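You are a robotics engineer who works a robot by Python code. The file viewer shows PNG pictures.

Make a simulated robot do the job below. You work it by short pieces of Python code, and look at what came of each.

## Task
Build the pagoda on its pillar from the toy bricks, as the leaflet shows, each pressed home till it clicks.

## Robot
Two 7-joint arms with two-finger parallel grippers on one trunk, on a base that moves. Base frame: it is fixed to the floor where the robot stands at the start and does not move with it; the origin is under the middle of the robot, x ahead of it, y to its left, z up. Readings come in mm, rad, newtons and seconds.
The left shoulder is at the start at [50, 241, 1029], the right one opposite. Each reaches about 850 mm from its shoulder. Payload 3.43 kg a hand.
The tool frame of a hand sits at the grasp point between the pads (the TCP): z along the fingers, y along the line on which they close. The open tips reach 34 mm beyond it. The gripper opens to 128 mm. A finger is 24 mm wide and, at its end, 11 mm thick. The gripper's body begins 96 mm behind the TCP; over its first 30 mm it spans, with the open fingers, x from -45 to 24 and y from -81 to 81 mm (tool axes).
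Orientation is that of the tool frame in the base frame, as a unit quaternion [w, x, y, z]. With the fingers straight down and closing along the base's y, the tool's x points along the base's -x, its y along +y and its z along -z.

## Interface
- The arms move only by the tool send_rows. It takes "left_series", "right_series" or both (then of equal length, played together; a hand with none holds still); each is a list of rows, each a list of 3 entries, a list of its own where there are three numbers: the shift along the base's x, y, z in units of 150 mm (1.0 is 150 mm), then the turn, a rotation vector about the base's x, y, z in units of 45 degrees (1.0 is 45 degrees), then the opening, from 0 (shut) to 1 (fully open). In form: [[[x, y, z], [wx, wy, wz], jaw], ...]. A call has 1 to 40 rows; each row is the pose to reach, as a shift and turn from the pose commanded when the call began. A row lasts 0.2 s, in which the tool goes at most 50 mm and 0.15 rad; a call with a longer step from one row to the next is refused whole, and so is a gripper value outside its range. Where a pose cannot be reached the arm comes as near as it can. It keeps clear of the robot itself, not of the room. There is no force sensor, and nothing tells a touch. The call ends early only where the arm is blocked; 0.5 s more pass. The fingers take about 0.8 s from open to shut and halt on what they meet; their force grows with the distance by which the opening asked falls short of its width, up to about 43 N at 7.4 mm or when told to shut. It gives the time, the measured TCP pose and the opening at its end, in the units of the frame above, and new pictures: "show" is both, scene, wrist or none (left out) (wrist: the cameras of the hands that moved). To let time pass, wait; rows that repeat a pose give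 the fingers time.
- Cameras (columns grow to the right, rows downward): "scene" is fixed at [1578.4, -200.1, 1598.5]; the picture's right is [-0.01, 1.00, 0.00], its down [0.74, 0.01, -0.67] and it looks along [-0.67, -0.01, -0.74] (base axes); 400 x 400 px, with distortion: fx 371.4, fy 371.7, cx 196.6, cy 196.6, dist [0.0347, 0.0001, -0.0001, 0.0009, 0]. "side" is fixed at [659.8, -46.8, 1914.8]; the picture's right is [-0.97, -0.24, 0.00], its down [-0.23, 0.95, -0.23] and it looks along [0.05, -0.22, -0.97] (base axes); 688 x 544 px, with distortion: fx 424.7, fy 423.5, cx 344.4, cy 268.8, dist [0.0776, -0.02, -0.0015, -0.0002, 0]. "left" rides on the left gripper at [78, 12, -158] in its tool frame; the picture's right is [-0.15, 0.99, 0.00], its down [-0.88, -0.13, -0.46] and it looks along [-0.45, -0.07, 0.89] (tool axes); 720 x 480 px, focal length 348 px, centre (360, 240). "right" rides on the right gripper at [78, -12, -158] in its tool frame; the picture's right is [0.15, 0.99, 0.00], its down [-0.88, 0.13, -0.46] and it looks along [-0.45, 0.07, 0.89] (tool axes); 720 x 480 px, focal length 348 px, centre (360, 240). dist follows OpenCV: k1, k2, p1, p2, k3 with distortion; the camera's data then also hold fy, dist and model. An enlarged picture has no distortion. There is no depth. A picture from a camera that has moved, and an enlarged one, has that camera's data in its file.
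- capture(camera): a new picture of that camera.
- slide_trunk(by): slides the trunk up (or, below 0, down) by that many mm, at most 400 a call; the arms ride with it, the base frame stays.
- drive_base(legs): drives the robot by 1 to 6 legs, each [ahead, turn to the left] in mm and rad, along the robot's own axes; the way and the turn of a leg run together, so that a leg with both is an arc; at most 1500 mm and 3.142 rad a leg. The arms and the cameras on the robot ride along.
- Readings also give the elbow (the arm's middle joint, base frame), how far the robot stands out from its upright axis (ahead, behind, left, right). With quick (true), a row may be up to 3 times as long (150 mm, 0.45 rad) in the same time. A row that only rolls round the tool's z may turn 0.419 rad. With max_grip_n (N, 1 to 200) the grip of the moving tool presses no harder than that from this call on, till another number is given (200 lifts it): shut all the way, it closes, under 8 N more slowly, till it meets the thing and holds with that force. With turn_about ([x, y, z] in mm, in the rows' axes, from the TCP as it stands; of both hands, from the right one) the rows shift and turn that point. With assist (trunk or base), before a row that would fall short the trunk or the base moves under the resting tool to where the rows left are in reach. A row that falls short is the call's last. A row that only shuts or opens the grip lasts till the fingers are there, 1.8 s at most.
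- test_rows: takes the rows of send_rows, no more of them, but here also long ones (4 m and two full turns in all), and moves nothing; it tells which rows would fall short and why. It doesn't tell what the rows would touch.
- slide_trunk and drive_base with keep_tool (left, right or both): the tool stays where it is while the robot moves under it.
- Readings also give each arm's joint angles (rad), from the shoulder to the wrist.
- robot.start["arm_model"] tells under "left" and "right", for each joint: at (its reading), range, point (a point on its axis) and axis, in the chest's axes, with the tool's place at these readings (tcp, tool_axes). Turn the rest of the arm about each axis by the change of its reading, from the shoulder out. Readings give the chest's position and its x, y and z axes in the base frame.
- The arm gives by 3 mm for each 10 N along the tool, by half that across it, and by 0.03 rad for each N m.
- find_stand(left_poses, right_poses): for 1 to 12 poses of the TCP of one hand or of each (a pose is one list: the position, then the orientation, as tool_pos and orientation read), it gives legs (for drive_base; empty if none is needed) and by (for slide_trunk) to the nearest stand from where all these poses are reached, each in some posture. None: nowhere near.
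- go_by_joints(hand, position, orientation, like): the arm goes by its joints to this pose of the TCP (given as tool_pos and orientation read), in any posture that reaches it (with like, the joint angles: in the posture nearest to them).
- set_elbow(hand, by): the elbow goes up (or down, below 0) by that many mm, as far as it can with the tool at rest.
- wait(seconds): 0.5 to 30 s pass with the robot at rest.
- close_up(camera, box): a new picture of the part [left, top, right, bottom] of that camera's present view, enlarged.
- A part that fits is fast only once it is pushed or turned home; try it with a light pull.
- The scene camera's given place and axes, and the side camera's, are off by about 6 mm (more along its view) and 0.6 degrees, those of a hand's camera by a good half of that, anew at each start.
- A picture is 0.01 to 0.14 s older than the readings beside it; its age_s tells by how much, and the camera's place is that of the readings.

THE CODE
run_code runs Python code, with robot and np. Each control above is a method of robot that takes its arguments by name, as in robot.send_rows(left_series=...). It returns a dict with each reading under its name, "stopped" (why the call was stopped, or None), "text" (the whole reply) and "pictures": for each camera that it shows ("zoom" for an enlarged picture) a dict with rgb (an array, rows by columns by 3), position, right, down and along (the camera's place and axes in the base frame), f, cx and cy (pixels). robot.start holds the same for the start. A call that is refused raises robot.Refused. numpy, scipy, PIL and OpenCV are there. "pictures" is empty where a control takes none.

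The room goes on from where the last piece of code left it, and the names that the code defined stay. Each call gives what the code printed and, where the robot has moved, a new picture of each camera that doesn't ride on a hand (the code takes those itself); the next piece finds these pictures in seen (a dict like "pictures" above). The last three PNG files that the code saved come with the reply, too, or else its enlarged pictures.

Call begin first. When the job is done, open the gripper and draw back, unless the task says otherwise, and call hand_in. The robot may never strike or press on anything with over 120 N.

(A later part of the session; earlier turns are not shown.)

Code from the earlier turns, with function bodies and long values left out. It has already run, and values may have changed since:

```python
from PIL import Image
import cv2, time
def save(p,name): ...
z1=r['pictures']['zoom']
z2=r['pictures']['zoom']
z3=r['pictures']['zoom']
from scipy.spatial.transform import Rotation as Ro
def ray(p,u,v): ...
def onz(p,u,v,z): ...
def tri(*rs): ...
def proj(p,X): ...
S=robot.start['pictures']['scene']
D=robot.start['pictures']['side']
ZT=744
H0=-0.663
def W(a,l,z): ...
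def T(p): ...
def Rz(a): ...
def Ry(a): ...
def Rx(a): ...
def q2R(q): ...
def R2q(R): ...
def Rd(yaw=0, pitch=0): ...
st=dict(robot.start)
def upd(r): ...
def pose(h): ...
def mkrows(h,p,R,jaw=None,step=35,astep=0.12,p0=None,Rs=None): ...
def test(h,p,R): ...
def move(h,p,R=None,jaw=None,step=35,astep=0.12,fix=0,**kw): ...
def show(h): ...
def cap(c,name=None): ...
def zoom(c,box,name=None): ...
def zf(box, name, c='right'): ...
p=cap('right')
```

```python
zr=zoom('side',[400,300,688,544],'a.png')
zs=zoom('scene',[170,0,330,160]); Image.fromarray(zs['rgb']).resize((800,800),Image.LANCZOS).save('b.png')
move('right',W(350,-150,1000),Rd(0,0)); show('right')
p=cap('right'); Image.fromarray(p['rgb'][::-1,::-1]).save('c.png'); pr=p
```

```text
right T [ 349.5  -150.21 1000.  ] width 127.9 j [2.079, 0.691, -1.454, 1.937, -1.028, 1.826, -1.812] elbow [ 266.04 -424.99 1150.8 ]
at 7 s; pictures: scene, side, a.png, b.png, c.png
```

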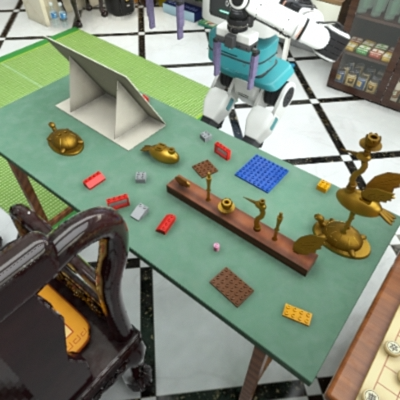

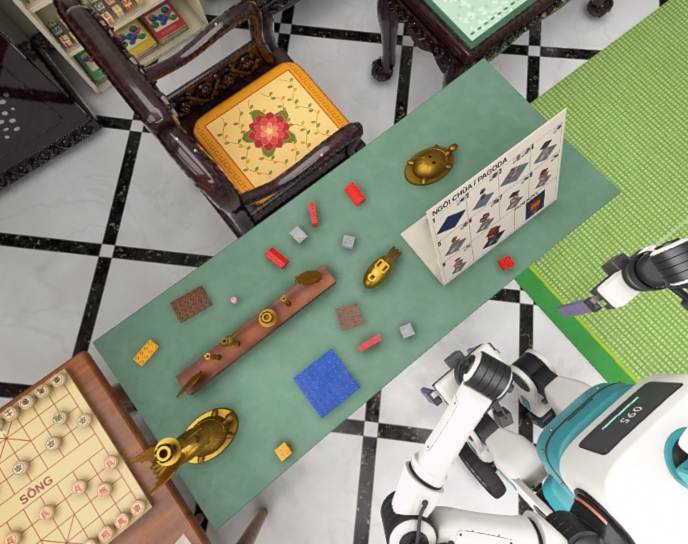

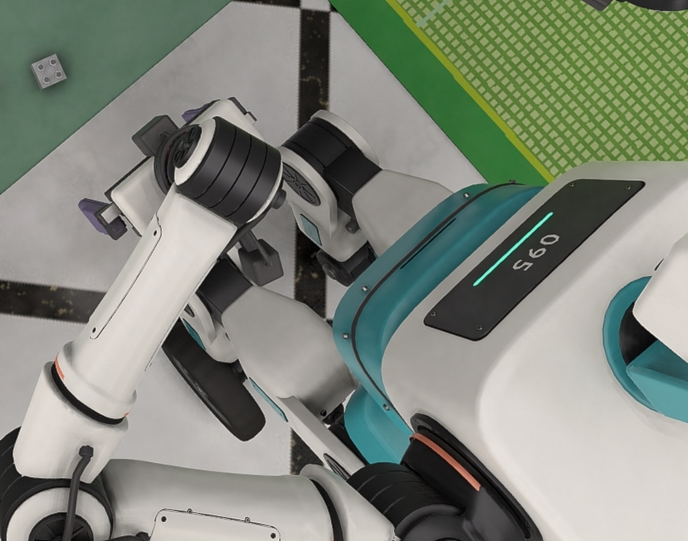

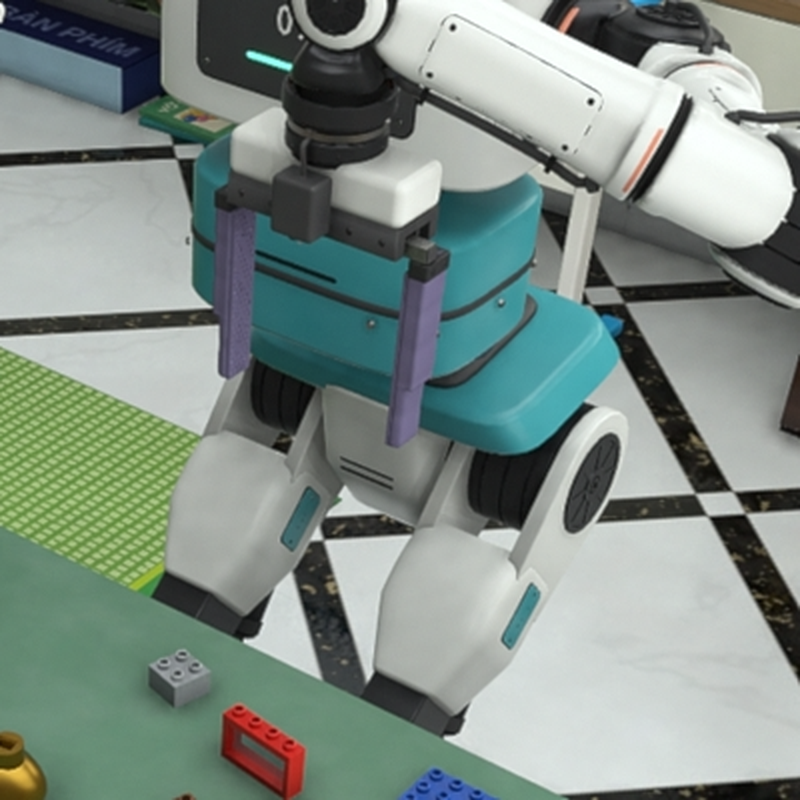

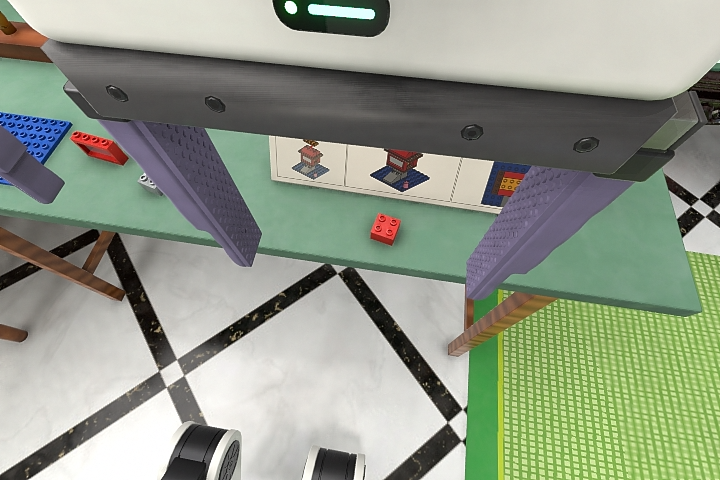

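```python
for n,uv in dict(footL=(120,295),footR=(455,350),chairfoot=(22,337)).items(): print(n,T(onz(pr,720-uv[0],480-uv[1],0)))
for uv in [(0,212),(240,248),(470,282),(700,311)]: print('edge',T(onz(pr,720-uv[0],480-uv[1],744)))
for uv in [(347,337),(365,288)]:
    x,e=tri(ray(zs,371/2,323/2),ray(zr,*uv)); print('screw',T(x),e)
x,e=tri(ray(zs,503/2,302/2),ray(zr,351,390)); print('screw2',T(x),e)
x,e=tri(ray(zs,335/2,280/2),ray(zr,402,268)); print('slot',T(x),e)
x,e=tri(ray(pr,720-340,480-450),ray(zr,292,133)); print('kneeR',T(x),e)
x,e=tri(ray(zs,315/2,68/2),ray(zr,476,284)); print('led',T(x),e)
cl=cap('left'); Image.fromarray(cl['rgb'][::-1,::-1]).save('a.png')
Pw=lambda a,l,z,R:[*map(float,W(a,l,z)),*R2q(R)]
print(robot.find_stand(left_poses=[Pw(947,591,775,Rd(0)),Pw(913,754,775,Rd(0)),Pw(548,428,800,Rd(0))],right_poses=[Pw(949,168,790,Rd(0)),Pw(922,33,780,Rd(0)),Pw(548,428,800,Rd(0))])['text'])
print(robot.find_stand(right_poses=[Pw(949,168,790,Rd(0))])['text'])
```

```text
footL [517.14 711.16   0.  ]
footR [ 505.48 -439.26    0.  ]
chairfoot [334.98 962.4    0.  ]
edge [448.35 370.53 744.  ]
edge [444.92  23.54 744.  ]
edge [ 442.61 -277.87  744.  ]
edge [ 446.97 -555.    744.  ]
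screw [134.2  104.53 843.16] [23.3, 23.3]
screw [141.79  77.83 839.28] [3.6, 3.6]
screw2 [ 90.11 165.22 864.62] [4.6, 4.6]
slot [141.52  40.43 863.98] [3.1, 3.1]
kneeR [ 203.1  -132.15  356.41] [4.1, 4.1]
led [ 166.11   40.83 1035.81] [11.8, 11.8]
legs: None
by: None
legs: [[0.0, 0.785], [318.2, 0.0], [0.0, 0.262]]
by: 0.0
at 7 s; pictures: scene, side, a.png
```

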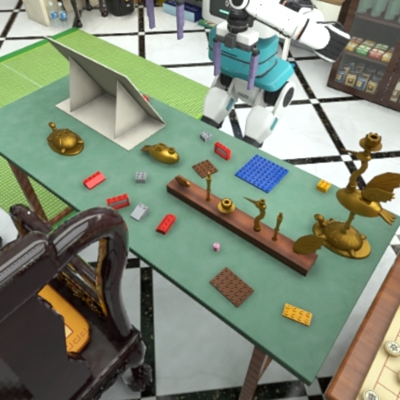

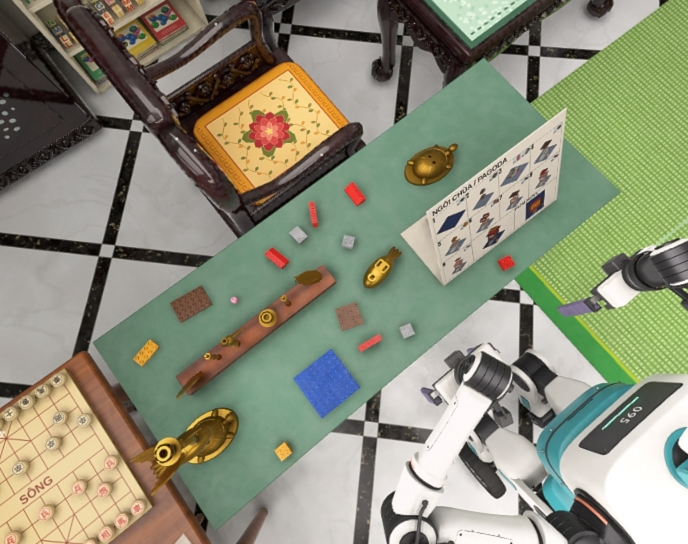

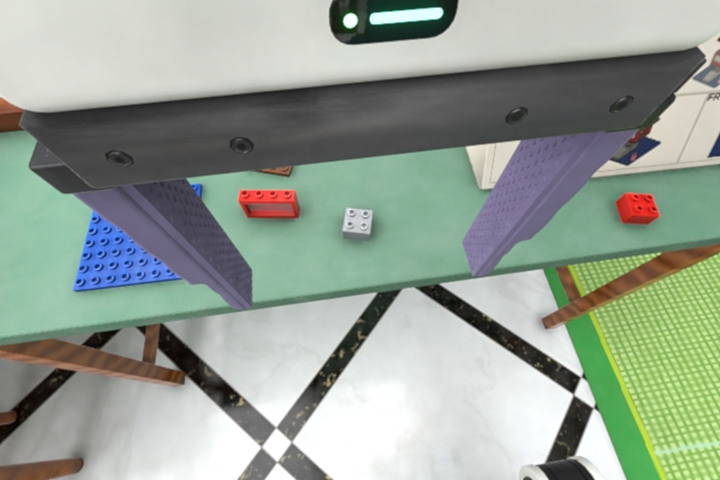

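```python
c1=zoom('side',[115,365,295,507],'a.png')
c2=zoom('scene',[260,125,400,265]); Image.fromarray(c2['rgb']).resize((800,800),Image.LANCZOS).save('b.png')
c3=zoom('scene',[160,135,330,305]); Image.fromarray(c3['rgb']).resize((800,800),Image.LANCZOS).save('c.png')
def yawof(z,u1,u2,h):
    a=T(onz(z,*u1,ZT+h));b=T(onz(z,*u2,ZT+h)); d=b-a
    return (a+b)/2, round(np.degrees(np.arctan2(d[1],d[0])),1), round(np.linalg.norm(d),1)
print('rslope1',yawof(z1,(412,59),(452,108),23))
print('win2',yawof(z1,(250,135),(260,199),42))
print('gslope',yawof(z1,(201,276),(218,262),23))
print('grey2',yawof(z1,(388,270),(410,274),23))
print('rslope2',yawof(z1,(76,334),(127,376),23))
print('brown44',yawof(z2,(296,83),(362,61),10))
print('win1',yawof(z2,(394,231),(458,193),42))
print('grey1',yawof(z2,(559,157),(581,147),23))
print('blue',yawof(z2,(130,357),(266,252),10))
print('brown46',yawof(z3,(234,195),(338,134),10))
print('yel24',yawof(z3,(95,410),(144,352),10))
```

```text
rslope1 (array([918.57,  29.35, 767.  ]), np.float64(178.6), np.float64(47.6))
win2 (array([940.65, 171.72, 786.  ]), np.float64(150.9), np.float64(48.3))
gslope (array([906.61, 239.81, 767.  ]), np.float64(-87.1), np.float64(15.6))
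grey2 (array([822.02, 136.71, 767.  ]), np.float64(-139.2), np.float64(15.7))
rslope2 (array([903.46, 336.38, 767.  ]), np.float64(-167.9), np.float64(47.4))
brown44 (array([672.53, 264.59, 754.  ]), np.float64(-109.9), np.float64(47.4))
win1 (array([558.33, 274.96, 786.  ]), np.float64(-98.2), np.float64(48.5))
grey1 (array([529.46, 173.34, 767.  ]), np.float64(-104.4), np.float64(16.3))
blue (array([605.44, 428.04, 754.  ]), np.float64(-91.1), np.float64(111.5))
brown46 (array([970.34, 586.46, 754.  ]), np.float64(-96.4), np.float64(80.1))
yel24 (array([917.2 , 754.92, 754.  ]), np.float64(-75.4), np.float64(47.7))
at 7 s; pictures: a.png, b.png, c.png
```

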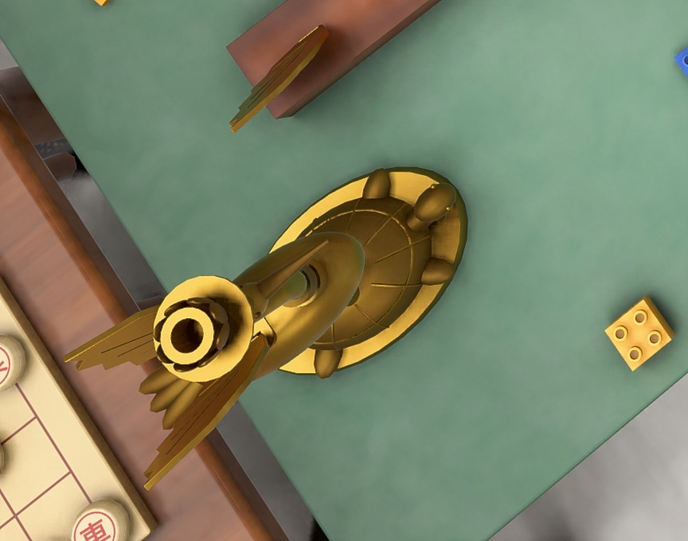

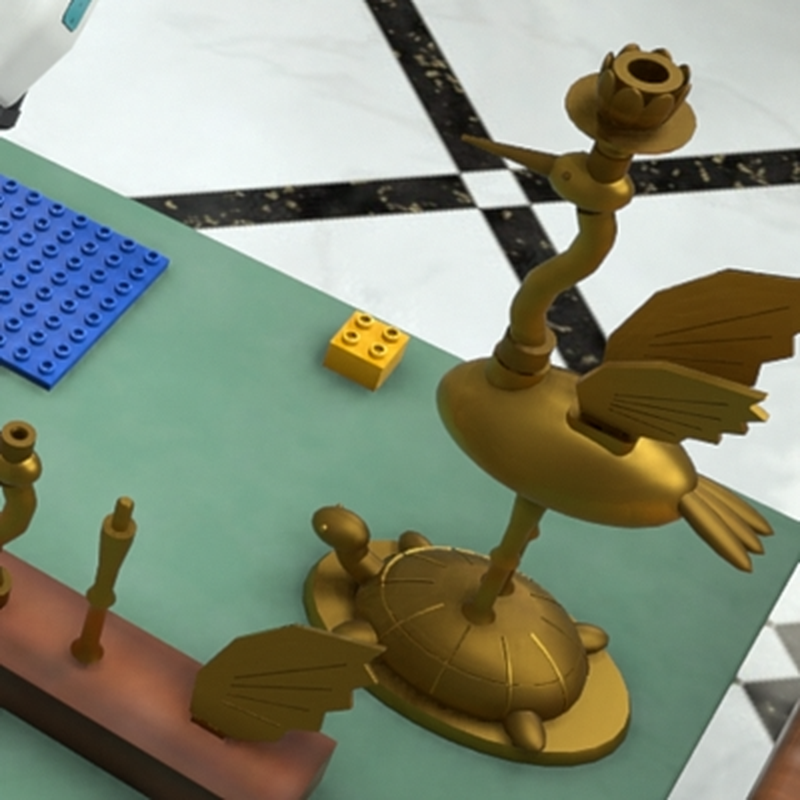

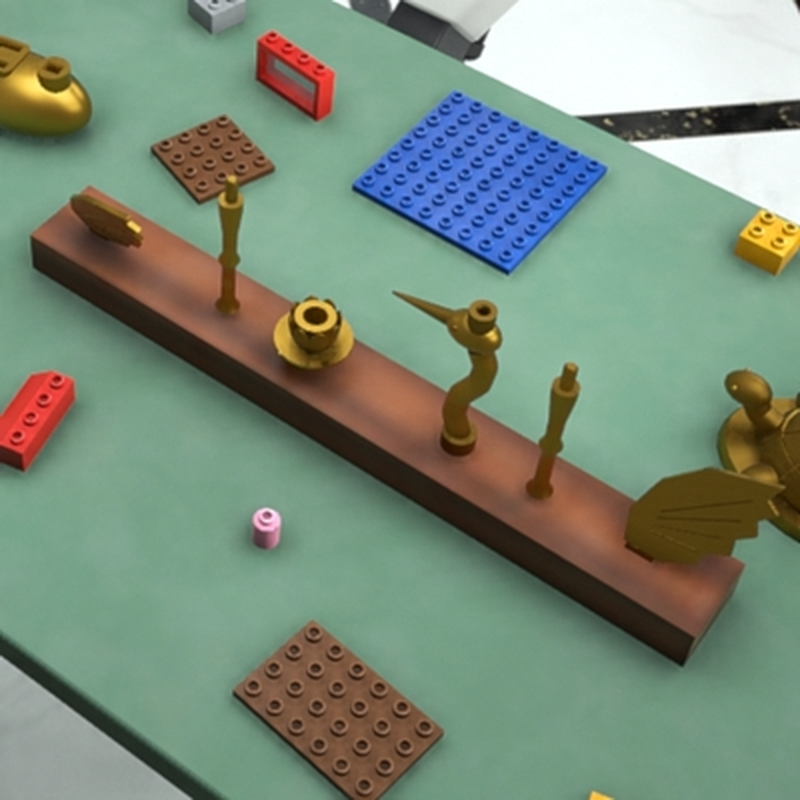

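```python
def tr2(n,pa,ua,pb,ub,s=2):
    x,e=tri(ray(pa,ua[0]/s,ua[1]/s),ray(pb,*ub)); print(n,T(x),e); return T(x)
tr2('cranetop',c2,(648,68),c1,(187,334))
tr2('beak',c2,(463,138),c1,(326,242))
tr2('farwingtip',c2,(766,398),c1,(65,360))
tr2('turtlehead',c2,(336,518),c1,(434,201))
tr2('rackwingtip',c2,(385,650),c1,(233,128))
tr2('rackleg2',c3,(569,368),z3,(362,405))
tr2('rackhead',c3,(482,308),z3,(435,345))
tr2('rackbeak',c3,(394,291),z3,(520,290))
tr2('rackcup',c3,(314,314),z3,(600,251))
tr2('rackleg1',c3,(232,180),z3,(667,171))
tr2('rackwing1',c3,(142,232),z1,(182,430))
tr2('rackcorner',c3,(33,236),z1,(296,379))
tr2('rackcorner2',c3,(692,632),z3,(245,484))
print('turtlebase',[T(onz(c1,*uv,748)) for uv in [(440,175),(467,220),(400,335),(300,373),(330,190)]])
AM=robot.start['arm_model']
def fk(h,q):
    m=AM[h]; M=np.eye(4); pts=[]
    for i in range(7):
        P=np.array(m['point'][i]);ax=np.array(m['axis'][i]);ax/=np.linalg.norm(ax)
        pts.append(M[:3,:3]@P+M[:3,3])
        Rr=Ro.from_rotvec(ax*(q[i]-m['at'][i])).as_matrix()
        A=np.eye(4);A[:3,:3]=Rr;A[:3,3]=P-Rr@P; M=M@A
    return M[:3,:3]@np.array(m['tcp'])+M[:3,3], M[:3,:3]@np.array(m['tool_axes']).T, pts
for h in ['left','right']:
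    p,R,pts=fk(h,st[h+'_joint angles']); C=np.array(st['chest axes']).T; c0=np.array(st['chest position'])
    print(C@p+c0,pose(h)[0],C@pts[3]+c0,st[h+'_elbow'])
    q=np.array(st[h+'_joint angles']);
    for q4 in [0.035,0.2,0.4,0.6,0.8]:
        q[3]=q4; pts=fk(h,q)[2]; print(q4,np.linalg.norm(pts[5]-pts[1]))
```

```text
cranetop [ 634.87  711.02 1092.13] [2.4, 2.4]
beak [ 634.58  656.91 1029.1 ] [1.7, 1.7]
farwingtip [ 672.95  803.35 1003.42] [2.0, 2.0]
turtlehead [635.43 664.05 790.78] [0.8, 0.8]
rackwingtip [743.44 723.41 848.78] [2.3, 2.3]
rackleg2 [773.85 606.42 888.37] [0.5, 0.5]
rackhead [773.82 551.31 897.37] [0.6, 0.6]
rackbeak [773.89 496.78 873.8 ] [1.1, 1.1]
rackcup [774.51 447.67 820.25] [0.1, 0.1]
rackleg1 [773.62 382.81 891.05] [0.5, 0.5]
rackwing1 [804.47 332.69 842.22] [6.1, 6.1]
rackcorner [802.25 243.62 778.51] [1.7, 1.7]
rackcorner2 [803.22 719.18 779.02] [0.8, 0.8]
turtlebase [array([650.26, 661.69, 748.  ]), array([615.33, 664.04, 748.  ]), array([583.85, 740.42, 748.  ]), array([605.5 , 805.33, 748.  ]), array([688.44, 725.35, 748.  ])]
[431.71 -92.15 948.99] [431.3 -92.3 948.8] [ 495.6   180.93 1076.37] [493.4, 178.1, 1076.2]
0.035 610.5752488490544
0.2 610.919195990819
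0.4 605.7680517343777
0.6 594.5659540147353
0.8 577.4249279790471
[ 183.1  -333.93 1000.41] [ 183.  -333.5 1000. ] [ -52.15 -499.24 1151.97] [-51.9, -498.7, 1150.8]
0.035 610.7340143028649
0.2 611.0587607092793
0.4 605.883076131684
0.6 594.655281366391
0.8 577.4876580975266
at 7 s; pictures: none, as the robot has not moved
```

```python
x,e=tri(ray(zs,497/2,445/2),ray(zr,349,420)); print('skirt',T(x),e)
t=test('right',W(300,-230,1000),Rd(-35,-40)); print(t)
if 'short' not in t:
    move('right',W(300,-230,1000),Rd(-35,-40)); show('right')
    pb=cap('right','a.png')
```

```text
skirt [ -6.64 144.3  680.72] [6.0, 6.0]
every row is in reach
right T [ 299.93 -229.4   999.5 ] width 127.9 j [1.939, 1.056, -1.548, 1.789, -0.572, 1.911, -1.517] elbow [ 202.35 -499.09 1091.1 ]
at 9 s; pictures: scene, side, a.png
```

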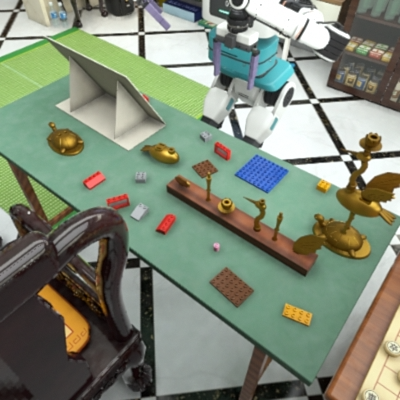

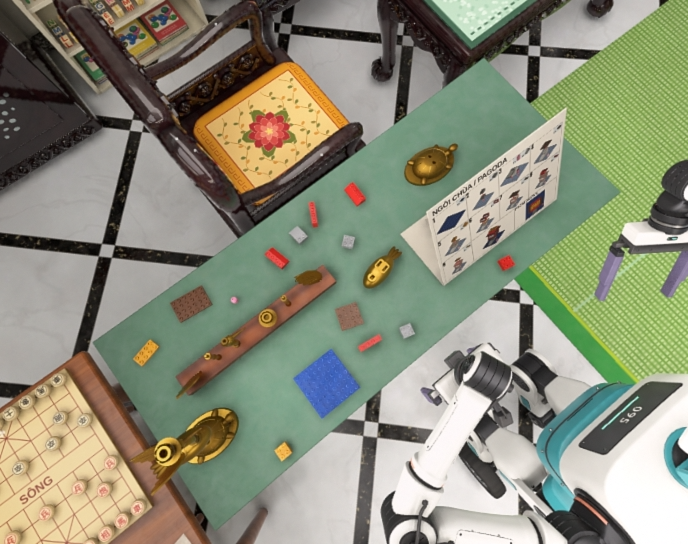

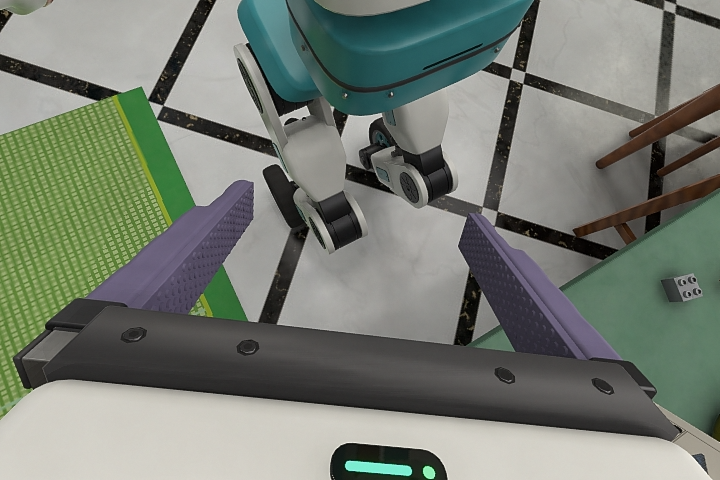

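```python
x,e=tri(ray(pb,423,68),ray(pb,423,68)) if False else (None,None)
x,e=tri(ray(pb,481,47),ray(zr,402,268)); print('slot end',T(x),e)
for uv in [(346,96),(391,94),(304,46),(497,50)]:
    print('screw',T(onz(pb,*uv,850)))
for uv in [(375,113),(440,93),(490,65),(330,105),(300,60)]:
    print('waist',T(onz(pb,*uv,800)),T(onz(pb,*uv,830)))
for uv in [(331,252),(368,232),(420,208),(458,185)]: print('knee',T(onz(pb,*uv,350)))
for uv in [(577,233),(599,165),(630,133)]: print('feet',T(onz(pb,*uv,0)))
for uv in [(265,172),(297,227)]: print('wheel',T(onz(pb,*uv,100)))
print('chess',[T(onz(D,*uv,z)) for uv,z in [((85,352),700),((205,544),700),((85,352),600),((205,544),600)]])
print('stool', T(onz(D,262,510,0)))
```

```text
slot end [140.66  32.95 845.44] [4.6, 4.6]
screw [ 138.47 -141.31  850.  ]
screw [156.74 -96.73 850.  ]
screw [  66.02 -153.22  850.  ]
screw [159.59  42.95 850.  ]
waist [ 143.97 -101.24  800.  ] [ 158.99 -114.55  830.  ]
waist [154.96 -13.32 800.  ] [169.1  -33.73 830.  ]
waist [148.23  69.32 800.  ] [162.91  42.23 830.  ]
waist [ 111.24 -145.1   800.  ] [ 128.91 -154.86  830.  ]
waist [  40.87 -149.22  800.  ] [  64.23 -158.65  830.  ]
knee [ 197.05 -181.83  350.  ]
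knee [195.39 -78.54 350.  ]
knee [202.26  69.55 350.  ]
knee [194.84 192.01 350.  ]
feet [504.52 692.86   0.  ]
feet [325.59 944.8    0.  ]
feet [ 273.98 1156.      0.  ]
wheel [-175.53 -220.69  100.  ]
wheel [  35.93 -212.88  100.  ]
chess [array([1028.89,  894.83,  700.  ]), array([435.3 , 900.43, 700.  ]), array([1068.41,  938.1 ,  600.  ]), array([425.96, 944.15, 600.  ])]
stool [325.46 967.33   0.  ]
at 9 s; pictures: none, as the robot has not moved
```

```python
move('right',W(330,-180,1000),Rd(0,0))
r=upd(robot.slide_trunk(by=80))
t=test('left',W(260,400,1000),Rd(60,25)); print(t)
if 'short' not in t:
    move('left',W(260,400,1000),Rd(60,25))
    cl=cap('left'); Image.fromarray(cl['rgb'][::-1,::-1]).save('a.png')
show('left');show('right');print(st['stands out'],st['chest position'])
```

```text
left hand would fall short: row 9, 10 (row 9: joint 4, 6 at its end (1 is at the shoulder); short by 22.0 mm and 0.105 rad; the last pose is in reach with the trunk moved by -50.0 mm; with assist the robot looks for a place from which the rows are in reach)
left T [ 395.57  193.07 1027.7 ] width 127.9 j [1.749, 0.799, -1.271, 1.93, -1.29, 1.92, -1.941] elbow [ 278.77  448.24 1154.3 ]
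right T [ 329.97 -179.8  1081.2 ] width 127.9 j [2.089, 0.81, -1.433, 2.039, -1.007, 1.843, -1.815] elbow [ 243.75 -451.53 1224.5 ]
[440.0, 280.0, 517.0, 514.0] [-0.0, -0.9, 1109.8]
at 13 s; pictures: scene, side
```

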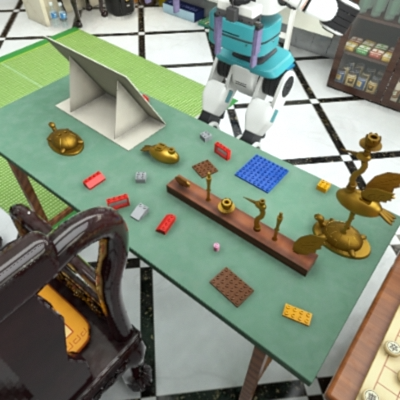

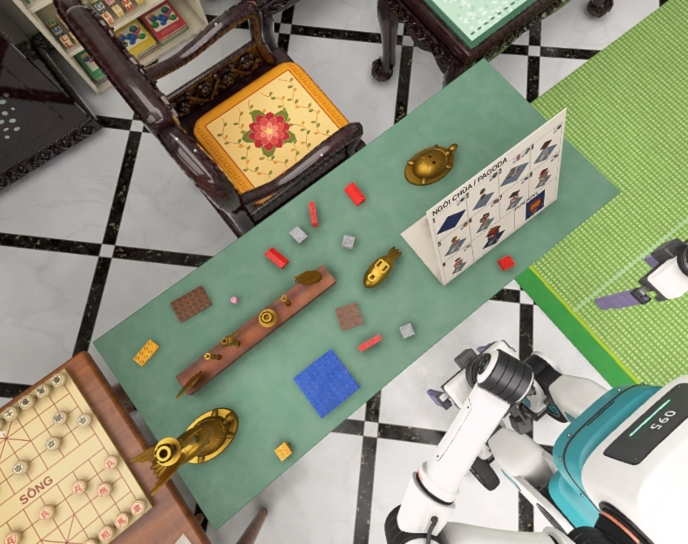

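```python
for P,Rr in [(W(300,520,1000),Rd(65,20)),(W(300,560,980),Rd(65,20)),(W(280,500,950),Rd(60,10))]:
    t=test('left',P,Rr); print(t)
    if 'short' not in t:
        move('left',P,Rr)
        cl=cap('left'); Image.fromarray(cl['rgb'][::-1,::-1]).save('a.png'); break
show('left');print(st['stands out'],st['chest position'])
```

```text
every row is in reach
left T [ 300.77  520.48 1001.1 ] width 127.9 j [1.752, 1.78, -1.29, 2.169, -1.703, 1.941, -1.71] elbow [   7.63  547.35 1102.1 ]
[376.0, 280.0, 608.0, 513.0] [0.7, 0.1, 1104.7]
at 15 s; pictures: scene, side, a.png
```

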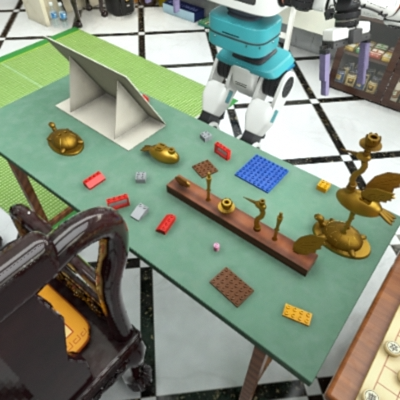

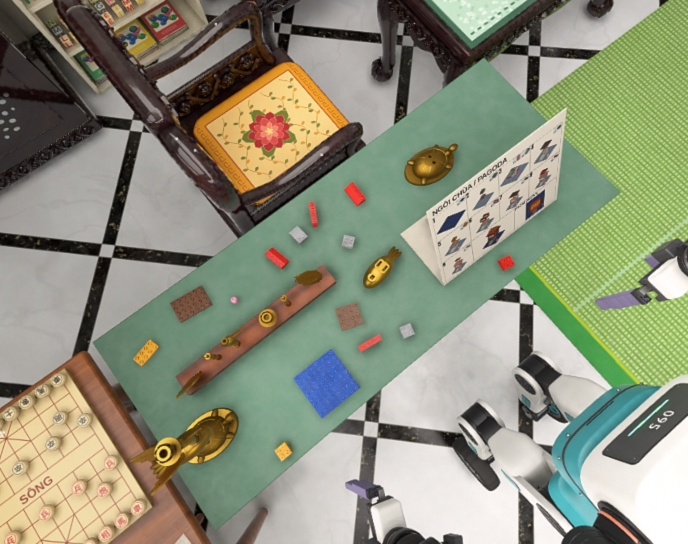

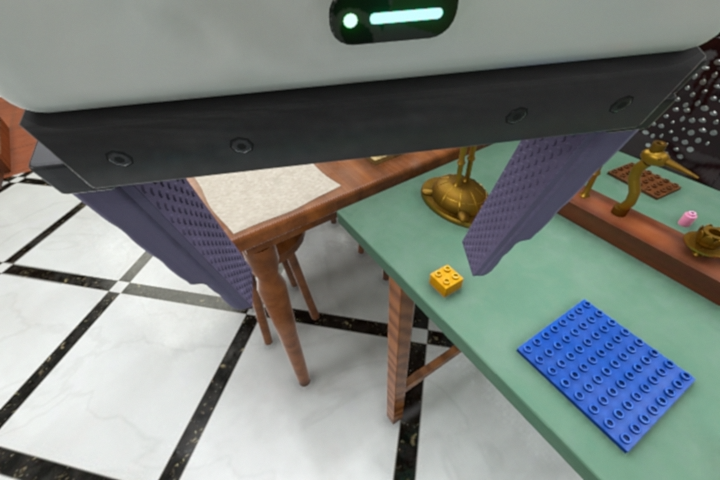

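```python
print('corner',T(onz(cl,488,243,740)),T(onz(cl,488,243,700)),'leg',T(onz(cl,720-303,480-384,0)),'tablecorner',T(onz(cl,720-337,480-210,744)))
P,Rr=W(330,640,1080),Rd(65,60)
t=test('left',P,Rr); print(t)
if 'short' not in t:
    move('left',P,Rr)
    cl=cap('left'); Image.fromarray(cl['rgb'][::-1,::-1]).save('a.png')
show('left')
```

```text
corner [274.17 892.83 740.  ] [278.23 943.26 700.  ] leg [311.67 969.41   0.  ] tablecorner [449.9 845.4 744. ]
every row is in reach
move err [-0.4  -2.73  1.5 ] 098, 0.806, -1.431, 2.03, -0.998, 1.85, -1.817]
right_elbow: [-87.5, -506.6, 1222.1]
left joints allow a turn about the tool's z of: [1.222, -5.236]
trunk travel left (down, up): [-280.0, 121.0]
robot x, y, heading: [-0.5, 1.0, -0.67]
stands out: [408.0, 280.0, 704.0, 513.0]
chest position: [0.5, 0.2, 1104.2]
chest axes: [[0.7833, -0.6216, 0.0002], [0.6216, 0.7833, 0.0001], [-0.0002, 0.0001, 1.0]]
left T [ 329.6   637.27 1081.5 ] width 127.9 j [1.693, 1.899, -1.311, 2.246, -2.419, 1.682, -1.869] elbow [ -24.74  539.08 1097.9 ]
at 17 s; pictures: scene, side, a.png
```

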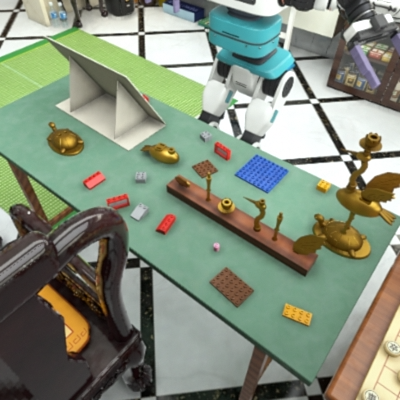

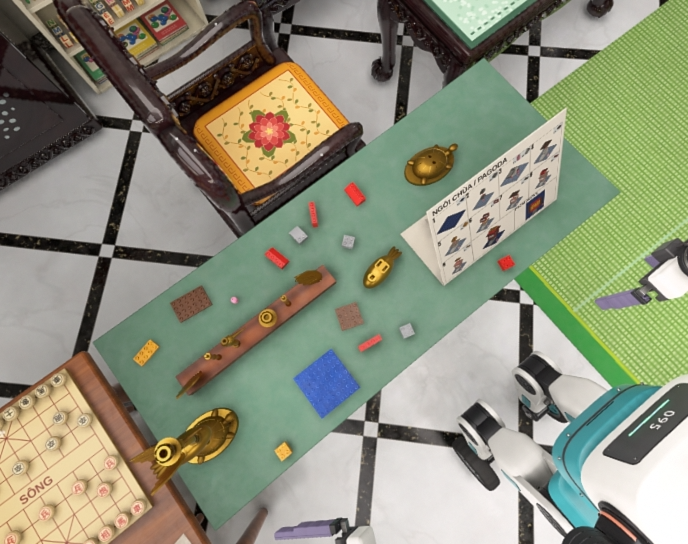

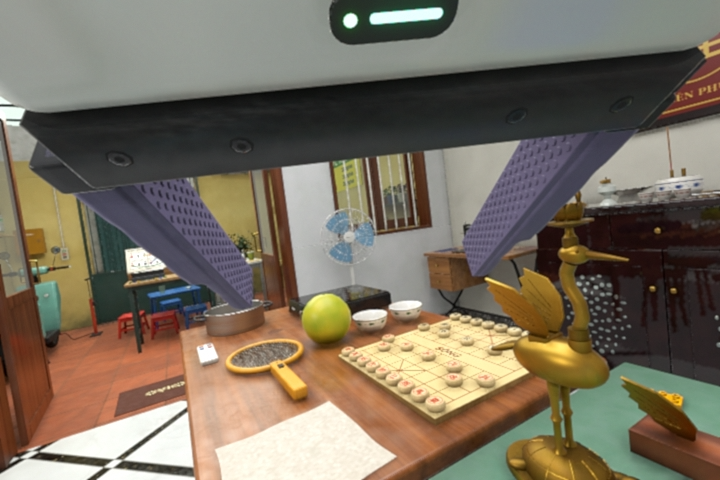

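```python
print([T(onz(S,u,v,0)) for u,v in [(328,85),(399,117),(290,62)]], [T(onz(cl,720-u,480-v,0)) for u,v in [(52,397),(5,465)]])
P,Rr=W(260,470,960),Rd(55,10)
t=test('left',P,Rr); print(t)
if 'short' not in t: move('left',P,Rr)
show('left');print(st['stands out'])
```

```text
[array([-1361.64,   -30.33,     0.  ]), array([-1274.34,   551.18,     0.  ]), array([-1501.65,  -447.78,     0.  ])] [array([-731.94, 4161.72,    0.  ]), array([-703.07, 3142.58,    0.  ])]
every row is in reach
move err [ 0.65  2.91 -0.6 ] gles: [2.094, 0.808, -1.436, 2.037, -1.004, 1.843, -1.817]
right_elbow: [-91.7, -509.1, 1226.8]
left joints allow a turn about the tool's z of: [1.222, -4.712]
trunk travel left (down, up): [-280.0, 121.0]
robot x, y, heading: [-0.5, 1.0, -0.67]
stands out: [376.0, 280.0, 601.0, 514.0]
chest position: [-0.6, -0.4, 1109.4]
chest axes: [[0.7834, -0.6216, 0.0], [0.6216, 0.7834, 0.0], [0.0, 0.0, 1.0]]
left T [260.65 472.91 959.4 ] width 127.9 j [1.635, 1.915, -1.292, 2.311, -1.532, 1.805, -1.792] elbow [ -29.98  541.08 1108.8 ]
[376.0, 280.0, 601.0, 514.0]
at 19 s; pictures: scene, side
```

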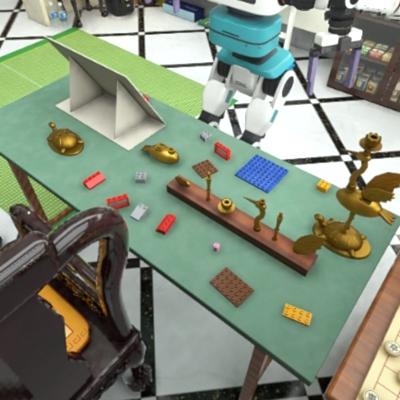

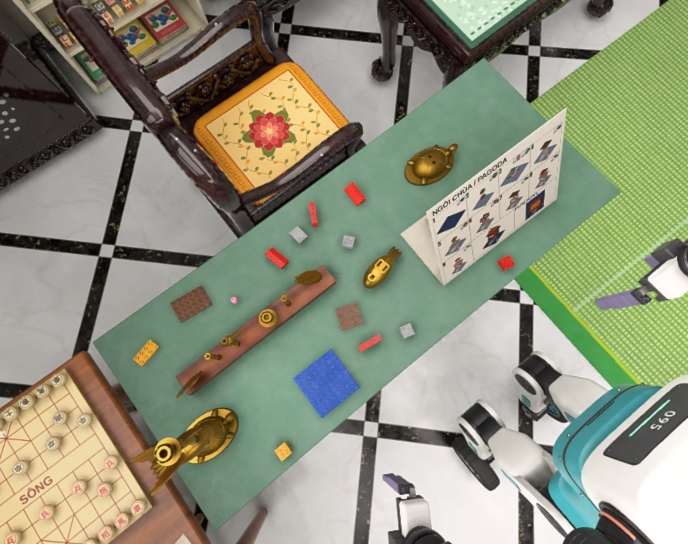

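```python
def base():
    x,y,h=st['robot x, y, heading']; t=T([x,y,0]); return t[0],t[1],np.degrees(h-H0)
a,l,h=base()
ta,tl=40,524
ang=np.degrees(np.arctan2(tl-l,ta-a)); d=np.hypot(tl-l,ta-a)
r=upd(robot.drive_base(legs=[[0,float(np.radians(ang-h))],[float(d),0],[0,float(np.radians(10-ang))]])); print(base())
show('left');show('right')
```

```text
(np.float64(32.597102432620765), np.float64(521.5547132497196), np.float64(9.56839517868475))
left T [ 211.26 1031.06  959.3 ] width 127.9 j [1.632, 1.916, -1.29, 2.309, -1.531, 1.801, -1.803] elbow [ -90.64 1049.31 1107.7 ]
right T [ 392.48  400.77 1080.5 ] width 127.9 j [2.091, 0.808, -1.435, 2.037, -1.005, 1.845, -1.817] elbow [ 354.59  118.82 1223.9 ]
at 29 s; pictures: scene, side
```

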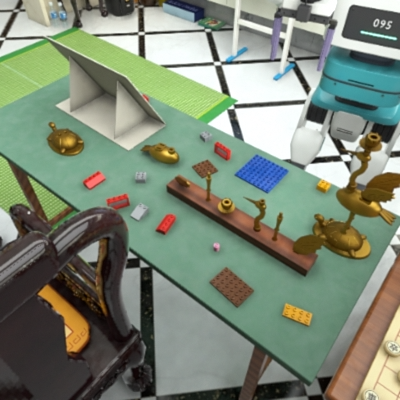

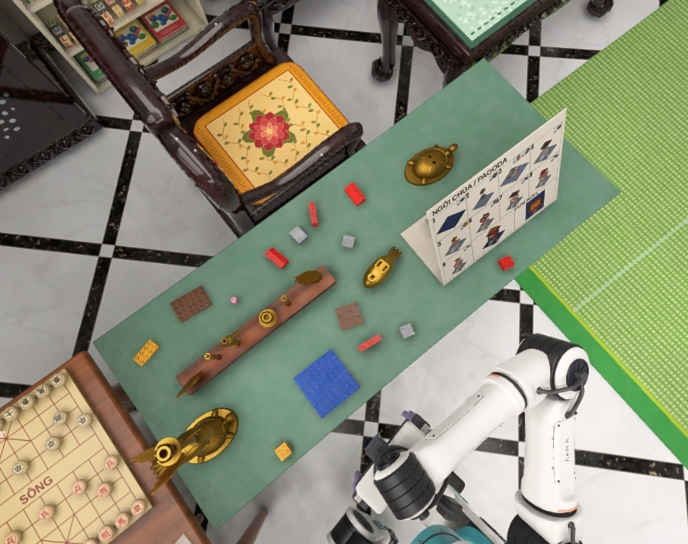

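```python
r=upd(robot.drive_base(legs=[[95,0]])); print(base())
P,Rr=W(548,428,850),Rd(0)
t=test('right',P,Rr); print(t)
if 'short' not in t: move('right',P,Rr,fix=1)
show('right')
p=cap('right','a.png'); print({a:b for a,b in p.items() if a!='rgb'})
uv=proj(p,W(548,428,750))[0]; print(uv)
z=zoom('right',[uv[0]-150,uv[1]-100,uv[0]+150,uv[1]+100],'b.png')
```

```text
(np.float64(131.4651766106884), np.float64(536.4652433650483), np.float64(9.682986737710914))
every row is in reach
right T [547.55 429.5  849.6 ] width 127.9 j [1.655, 0.808, -1.747, 2.056, -1.578, 1.438, -1.724] elbow [ 479.31  139.45 1123.3 ]
{'position': array([ 627.2,   39.5, 1007.3]), 'right': array([0.5 , 0.87, 0.  ]), 'down': array([ 0.77, -0.44,  0.46]), 'along': array([ 0.4 , -0.23, -0.89]), 'f': 347.5, 'cx': 360.0, 'cy': 240.0, 'age_s': 0.034}
[359.12 176.38]
at 33 s; pictures: scene, side, a.png, b.png
```

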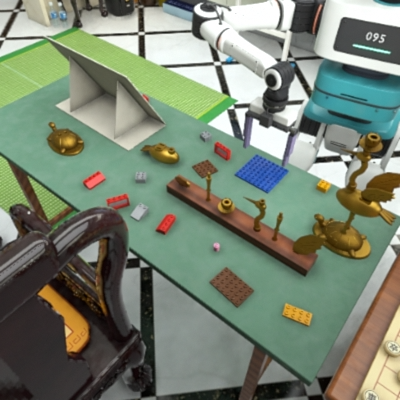

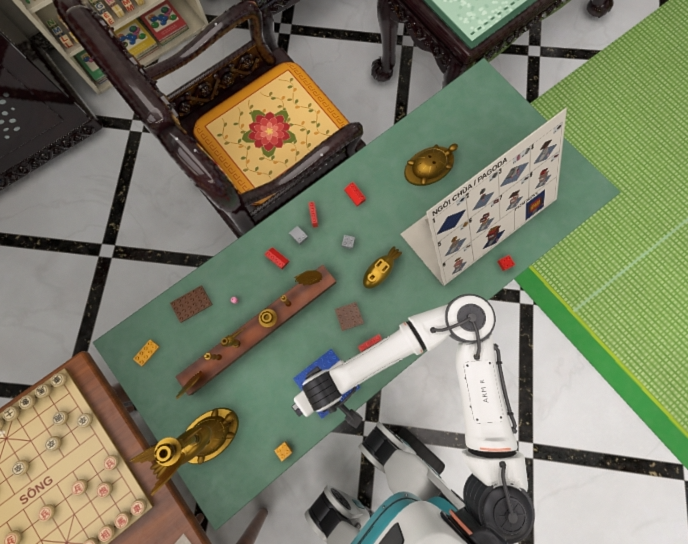

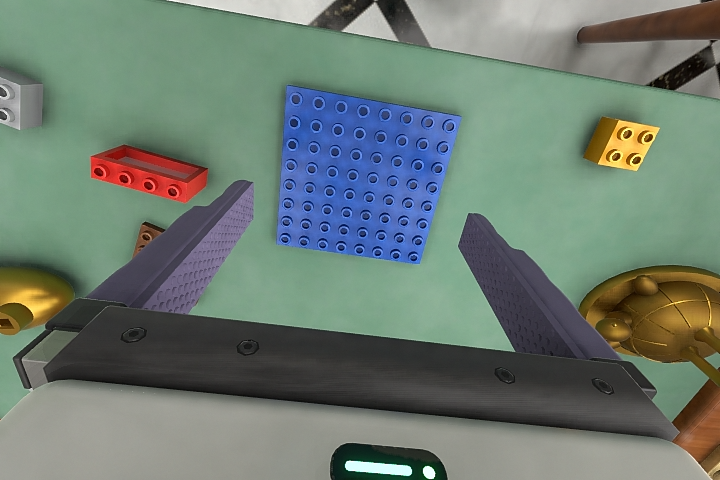

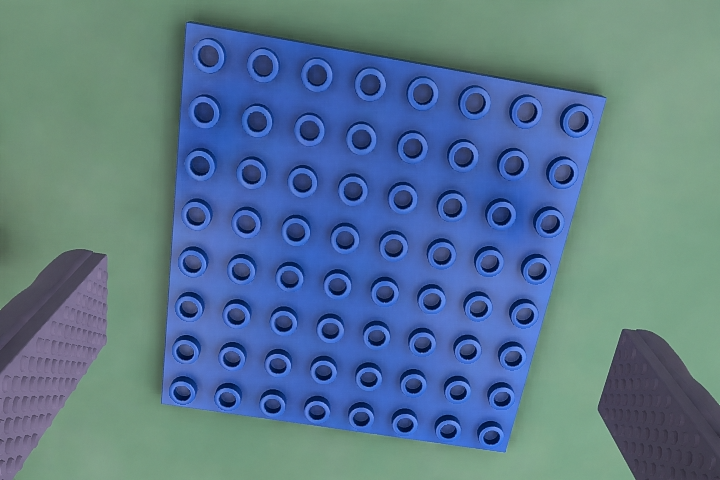

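```python
z6=zoom('right',[280,80,400,160],'a.png')
z7=zoom('right',[170,165,290,245],'b.png')
zz=zoom('scene',[235,110,305,180]); Image.fromarray(zz['rgb']).resize((800,800),Image.LANCZOS).save('c.png')
print({a:b for a,b in z6.items() if a!='rgb'}, z6['right'].tolist())
```

```text
{'position': array([ 627.2,   39.5, 1007.3]), 'right': array([0.5 , 0.87, 0.  ]), 'down': array([ 0.77, -0.44,  0.46]), 'along': array([ 0.4 , -0.23, -0.89]), 'f': 2084.8, 'cx': 480.0, 'cy': 960.0, 'age_s': 0.034} [0.4986, 0.8669, 0.0017]
at 33 s; pictures: a.png, b.png, c.png
```

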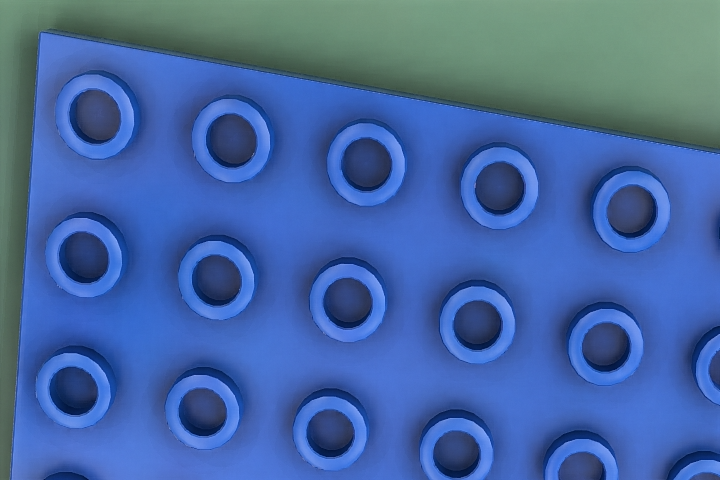

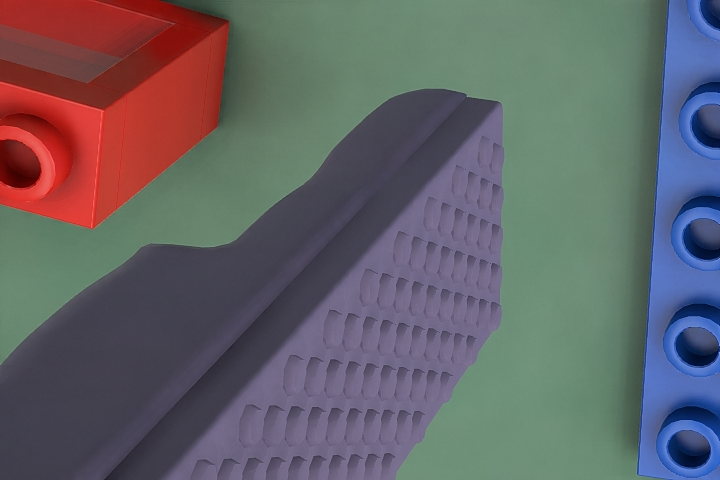

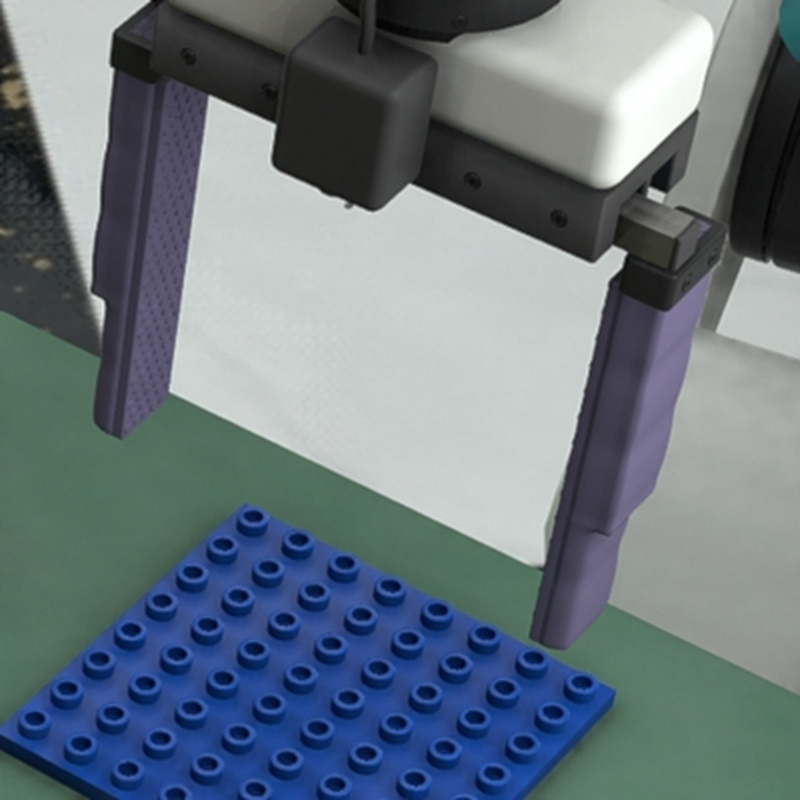

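```python
from scipy.optimize import least_squares
from scipy.ndimage import map_coordinates, gaussian_filter
def M4(R,t): M=np.eye(4);M[:3,:3]=R;M[:3,3]=t;return M
def orth(R): u,s,v=np.linalg.svd(R); return u@v
def v2M(v): return M4(Ro.from_rotvec(v[3:]).as_matrix(),v[:3])
def M2v(M): return np.r_[M[:3,3],Ro.from_matrix(M[:3,:3]).as_rotvec()]
inv=np.linalg.inv
TW=M4(Rz(-H0),[0,0,0])   # base -> table frame
def camM(p): return TW@M4(orth(np.c_[p['right'],p['down'],p['along']]),p['position'])   # given camera pose, table frame
def toolM(h='right'):
    p,R=pose(h); return TW@M4(R,p)
DC=np.eye(4)
def camT(p): return camM(p)@DC
def ap(M,X): X=np.atleast_2d(X); return X@M[:3,:3].T+M[:3,3]
def pj(p,Mco,X):
    Y=ap(Mco,X); return np.c_[p['cx']+p['f']*Y[:,0]/Y[:,2],p['cy']+p['f']*Y[:,1]/Y[:,2]]
def samp(img,uv): return map_coordinates(img,[uv[:,1]-.5,uv[:,0]-.5],order=1,mode='nearest')
def grey(p):
    if 'g' not in p:
        a=p['rgb'].astype(np.float32); p['g']=gaussian_filter(np.log(a.max(2)*.5+a.mean(2)*.5+12),0.7)
    return p['g']
RI,RO=2.95,4.65
def ringscore(p,Mco,S,offs):
    g=grey(p); th=np.linspace(0,2*np.pi,20,endpoint=False); U=np.c_[np.cos(th),np.sin(th),0*th]
    C=(S[None,:,None,:]+offs[:,None,None,:])
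    def I(r): return samp(g,pj(p,Mco,(C+r*U[None,None]).reshape(-1,3))).reshape(len(offs),-1)
    return (np.clip(I(RI+.45)-I(RI-.45),-.15,.15)+np.clip(I(RO-.45)-I(RO+.45),-.15,.15)).mean(1)
def ring(p,Mco,c,win=.7):
    g=grey(p); th=np.linspace(0,2*np.pi,48,endpoint=False); U=np.c_[np.cos(th),np.sin(th),0*th]
    c=np.array(c,float); H,Wd=g.shape
    uv=pj(p,Mco,c+5.5*U)
    if uv.min()<1 or uv[:,0].max()>Wd-1 or uv[:,1].max()>H-1: return None
    for it,w in enumerate([win,.45]):
        E=[];K=[];Wt=[]
        for k,(r0,sg) in enumerate([(RI,1),(RO,-1)]):
            rs=r0+np.arange(-w-.05,w+.051,.05)
            I=samp(g,pj(p,Mco,(c+U[:,None,:]*rs[None,:,None]).reshape(-1,3))).reshape(48,-1)
            G=sg*(I[:,2:]-I[:,:-2]); j=G.argmax(1); gm=G.max(1)
            ok=(j>0)&(j<G.shape[1]-1)&(gm>0.008)
            E.append((c+U*rs[1:-1][j][:,None])[ok,:2]);K+= [k]*ok.sum();Wt.append(np.minimum(gm[ok],.06)/.06)
        E=np.vstack(E);K=np.array(K,int);Wt=np.concatenate(Wt)
        if len(E)<24: return None
        f=lambda x:np.r_[(np.linalg.norm(E-x[:2],axis=1)-x[2:][K])*np.sqrt(Wt),(x[2:]-[RI,RO])*1.5]
        s=least_squares(f,[c[0],c[1],RI,RO],loss='cauchy',f_scale=.07); c[:2]=s.x[:2]
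    res=np.abs(np.linalg.norm(E-s.x[:2],axis=1)-s.x[2:][K])
    return c,s.x[2:],(res<.13).sum()/96
def grid(nx,ny,z=0): return np.array([[(i-(nx-1)/2)*16,(j-(ny-1)/2)*16,z] for i in range(nx) for j in range(ny)],float)
def coarse(p,Mco,S,rng=7,yaws=(0,),stp=.5):
    g=np.arange(-rng,rng+.01,stp); offs=np.array([[x,y,0] for x in g for y in g]); best=None
    for y in yaws:
        M=Mco@M4(Rz(np.radians(y)),[0,0,0]); sc=ringscore(p,M,S,offs); i=sc.argmax()
        if best is None or sc[i]>best[0]: best=(sc[i],M@M4(np.eye(3),offs[i]))
    return best[1],best[0]
def detect(p,Mco,S,q=.4,win=.7):
    X=[];U=[];Q=[]
    for s in S:
        o=ring(p,Mco,s,win)
        if o is not None and o[2]>q: X.append(s);U.append(pj(p,Mco,o[0])[0]);Q.append([*o[1],o[2]])
    return np.array(X),np.array(U),np.array(Q)
def pnp(p,Mco,X,U):
    s=least_squares(lambda v:(pj(p,Mco@v2M(v),X)-U).ravel(),np.zeros(6),loss='soft_l1',f_scale=.5)
    return Mco@v2M(s.x),np.sqrt(np.mean(s.fun**2))
G88=grid(8,8)
Mplate=M4(Rz(np.radians(-1.1)),[548,428,754])
def platefit(p,M0,S=G88,rng=7):
    sub=S[np.argsort(np.linalg.norm(S[:,:2],axis=1))[:16]]
    Mco,sc=coarse(p,inv(camT(p))@M0,sub,rng)
    for it in range(3):
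        X,U,Q=detect(p,Mco,S); Mco,e=pnp(p,Mco,X,U)
    return Mco,X,U,Q,e
t0=time.time()
Mco,X,U,Q,e=platefit(z,Mplate); print(len(X),Q.mean(0),e,M2v(camT(z)@Mco),time.time()-t0)
def draw(p,items,name,sc=1):
    im=cv2.resize(np.ascontiguousarray(p['rgb']).astype(np.uint8),None,fx=sc,fy=sc,interpolation=cv2.INTER_CUBIC)
    th=np.linspace(0,2*np.pi,40); Uc=np.c_[np.cos(th),np.sin(th),0*th]
    for Mco,S,col in items:
        for s in S:
            cv2.polylines(im,[((pj(p,Mco,s+RO*Uc)*sc-.5)*16).astype(np.int32)],True,col,1,cv2.LINE_AA,4)
    Image.fromarray(im).save(name)
draw(z,[(Mco,X,(255,255,0))],'a.png',2)
print(inv(toolM())@camM(z))
```

```text
64 [2.98 4.54 0.78] 0.06357156743523289 [558.02 431.11 745.46  -0.    -0.01  -0.03] 2.783997058868408
[[   0.15   -0.88   -0.45   76.68]
 [   0.99    0.13    0.07  -12.13]
 [   0.     -0.46    0.89 -158.13]
 [   0.      0.      0.      1.  ]]
at 33 s; pictures: a.png
```

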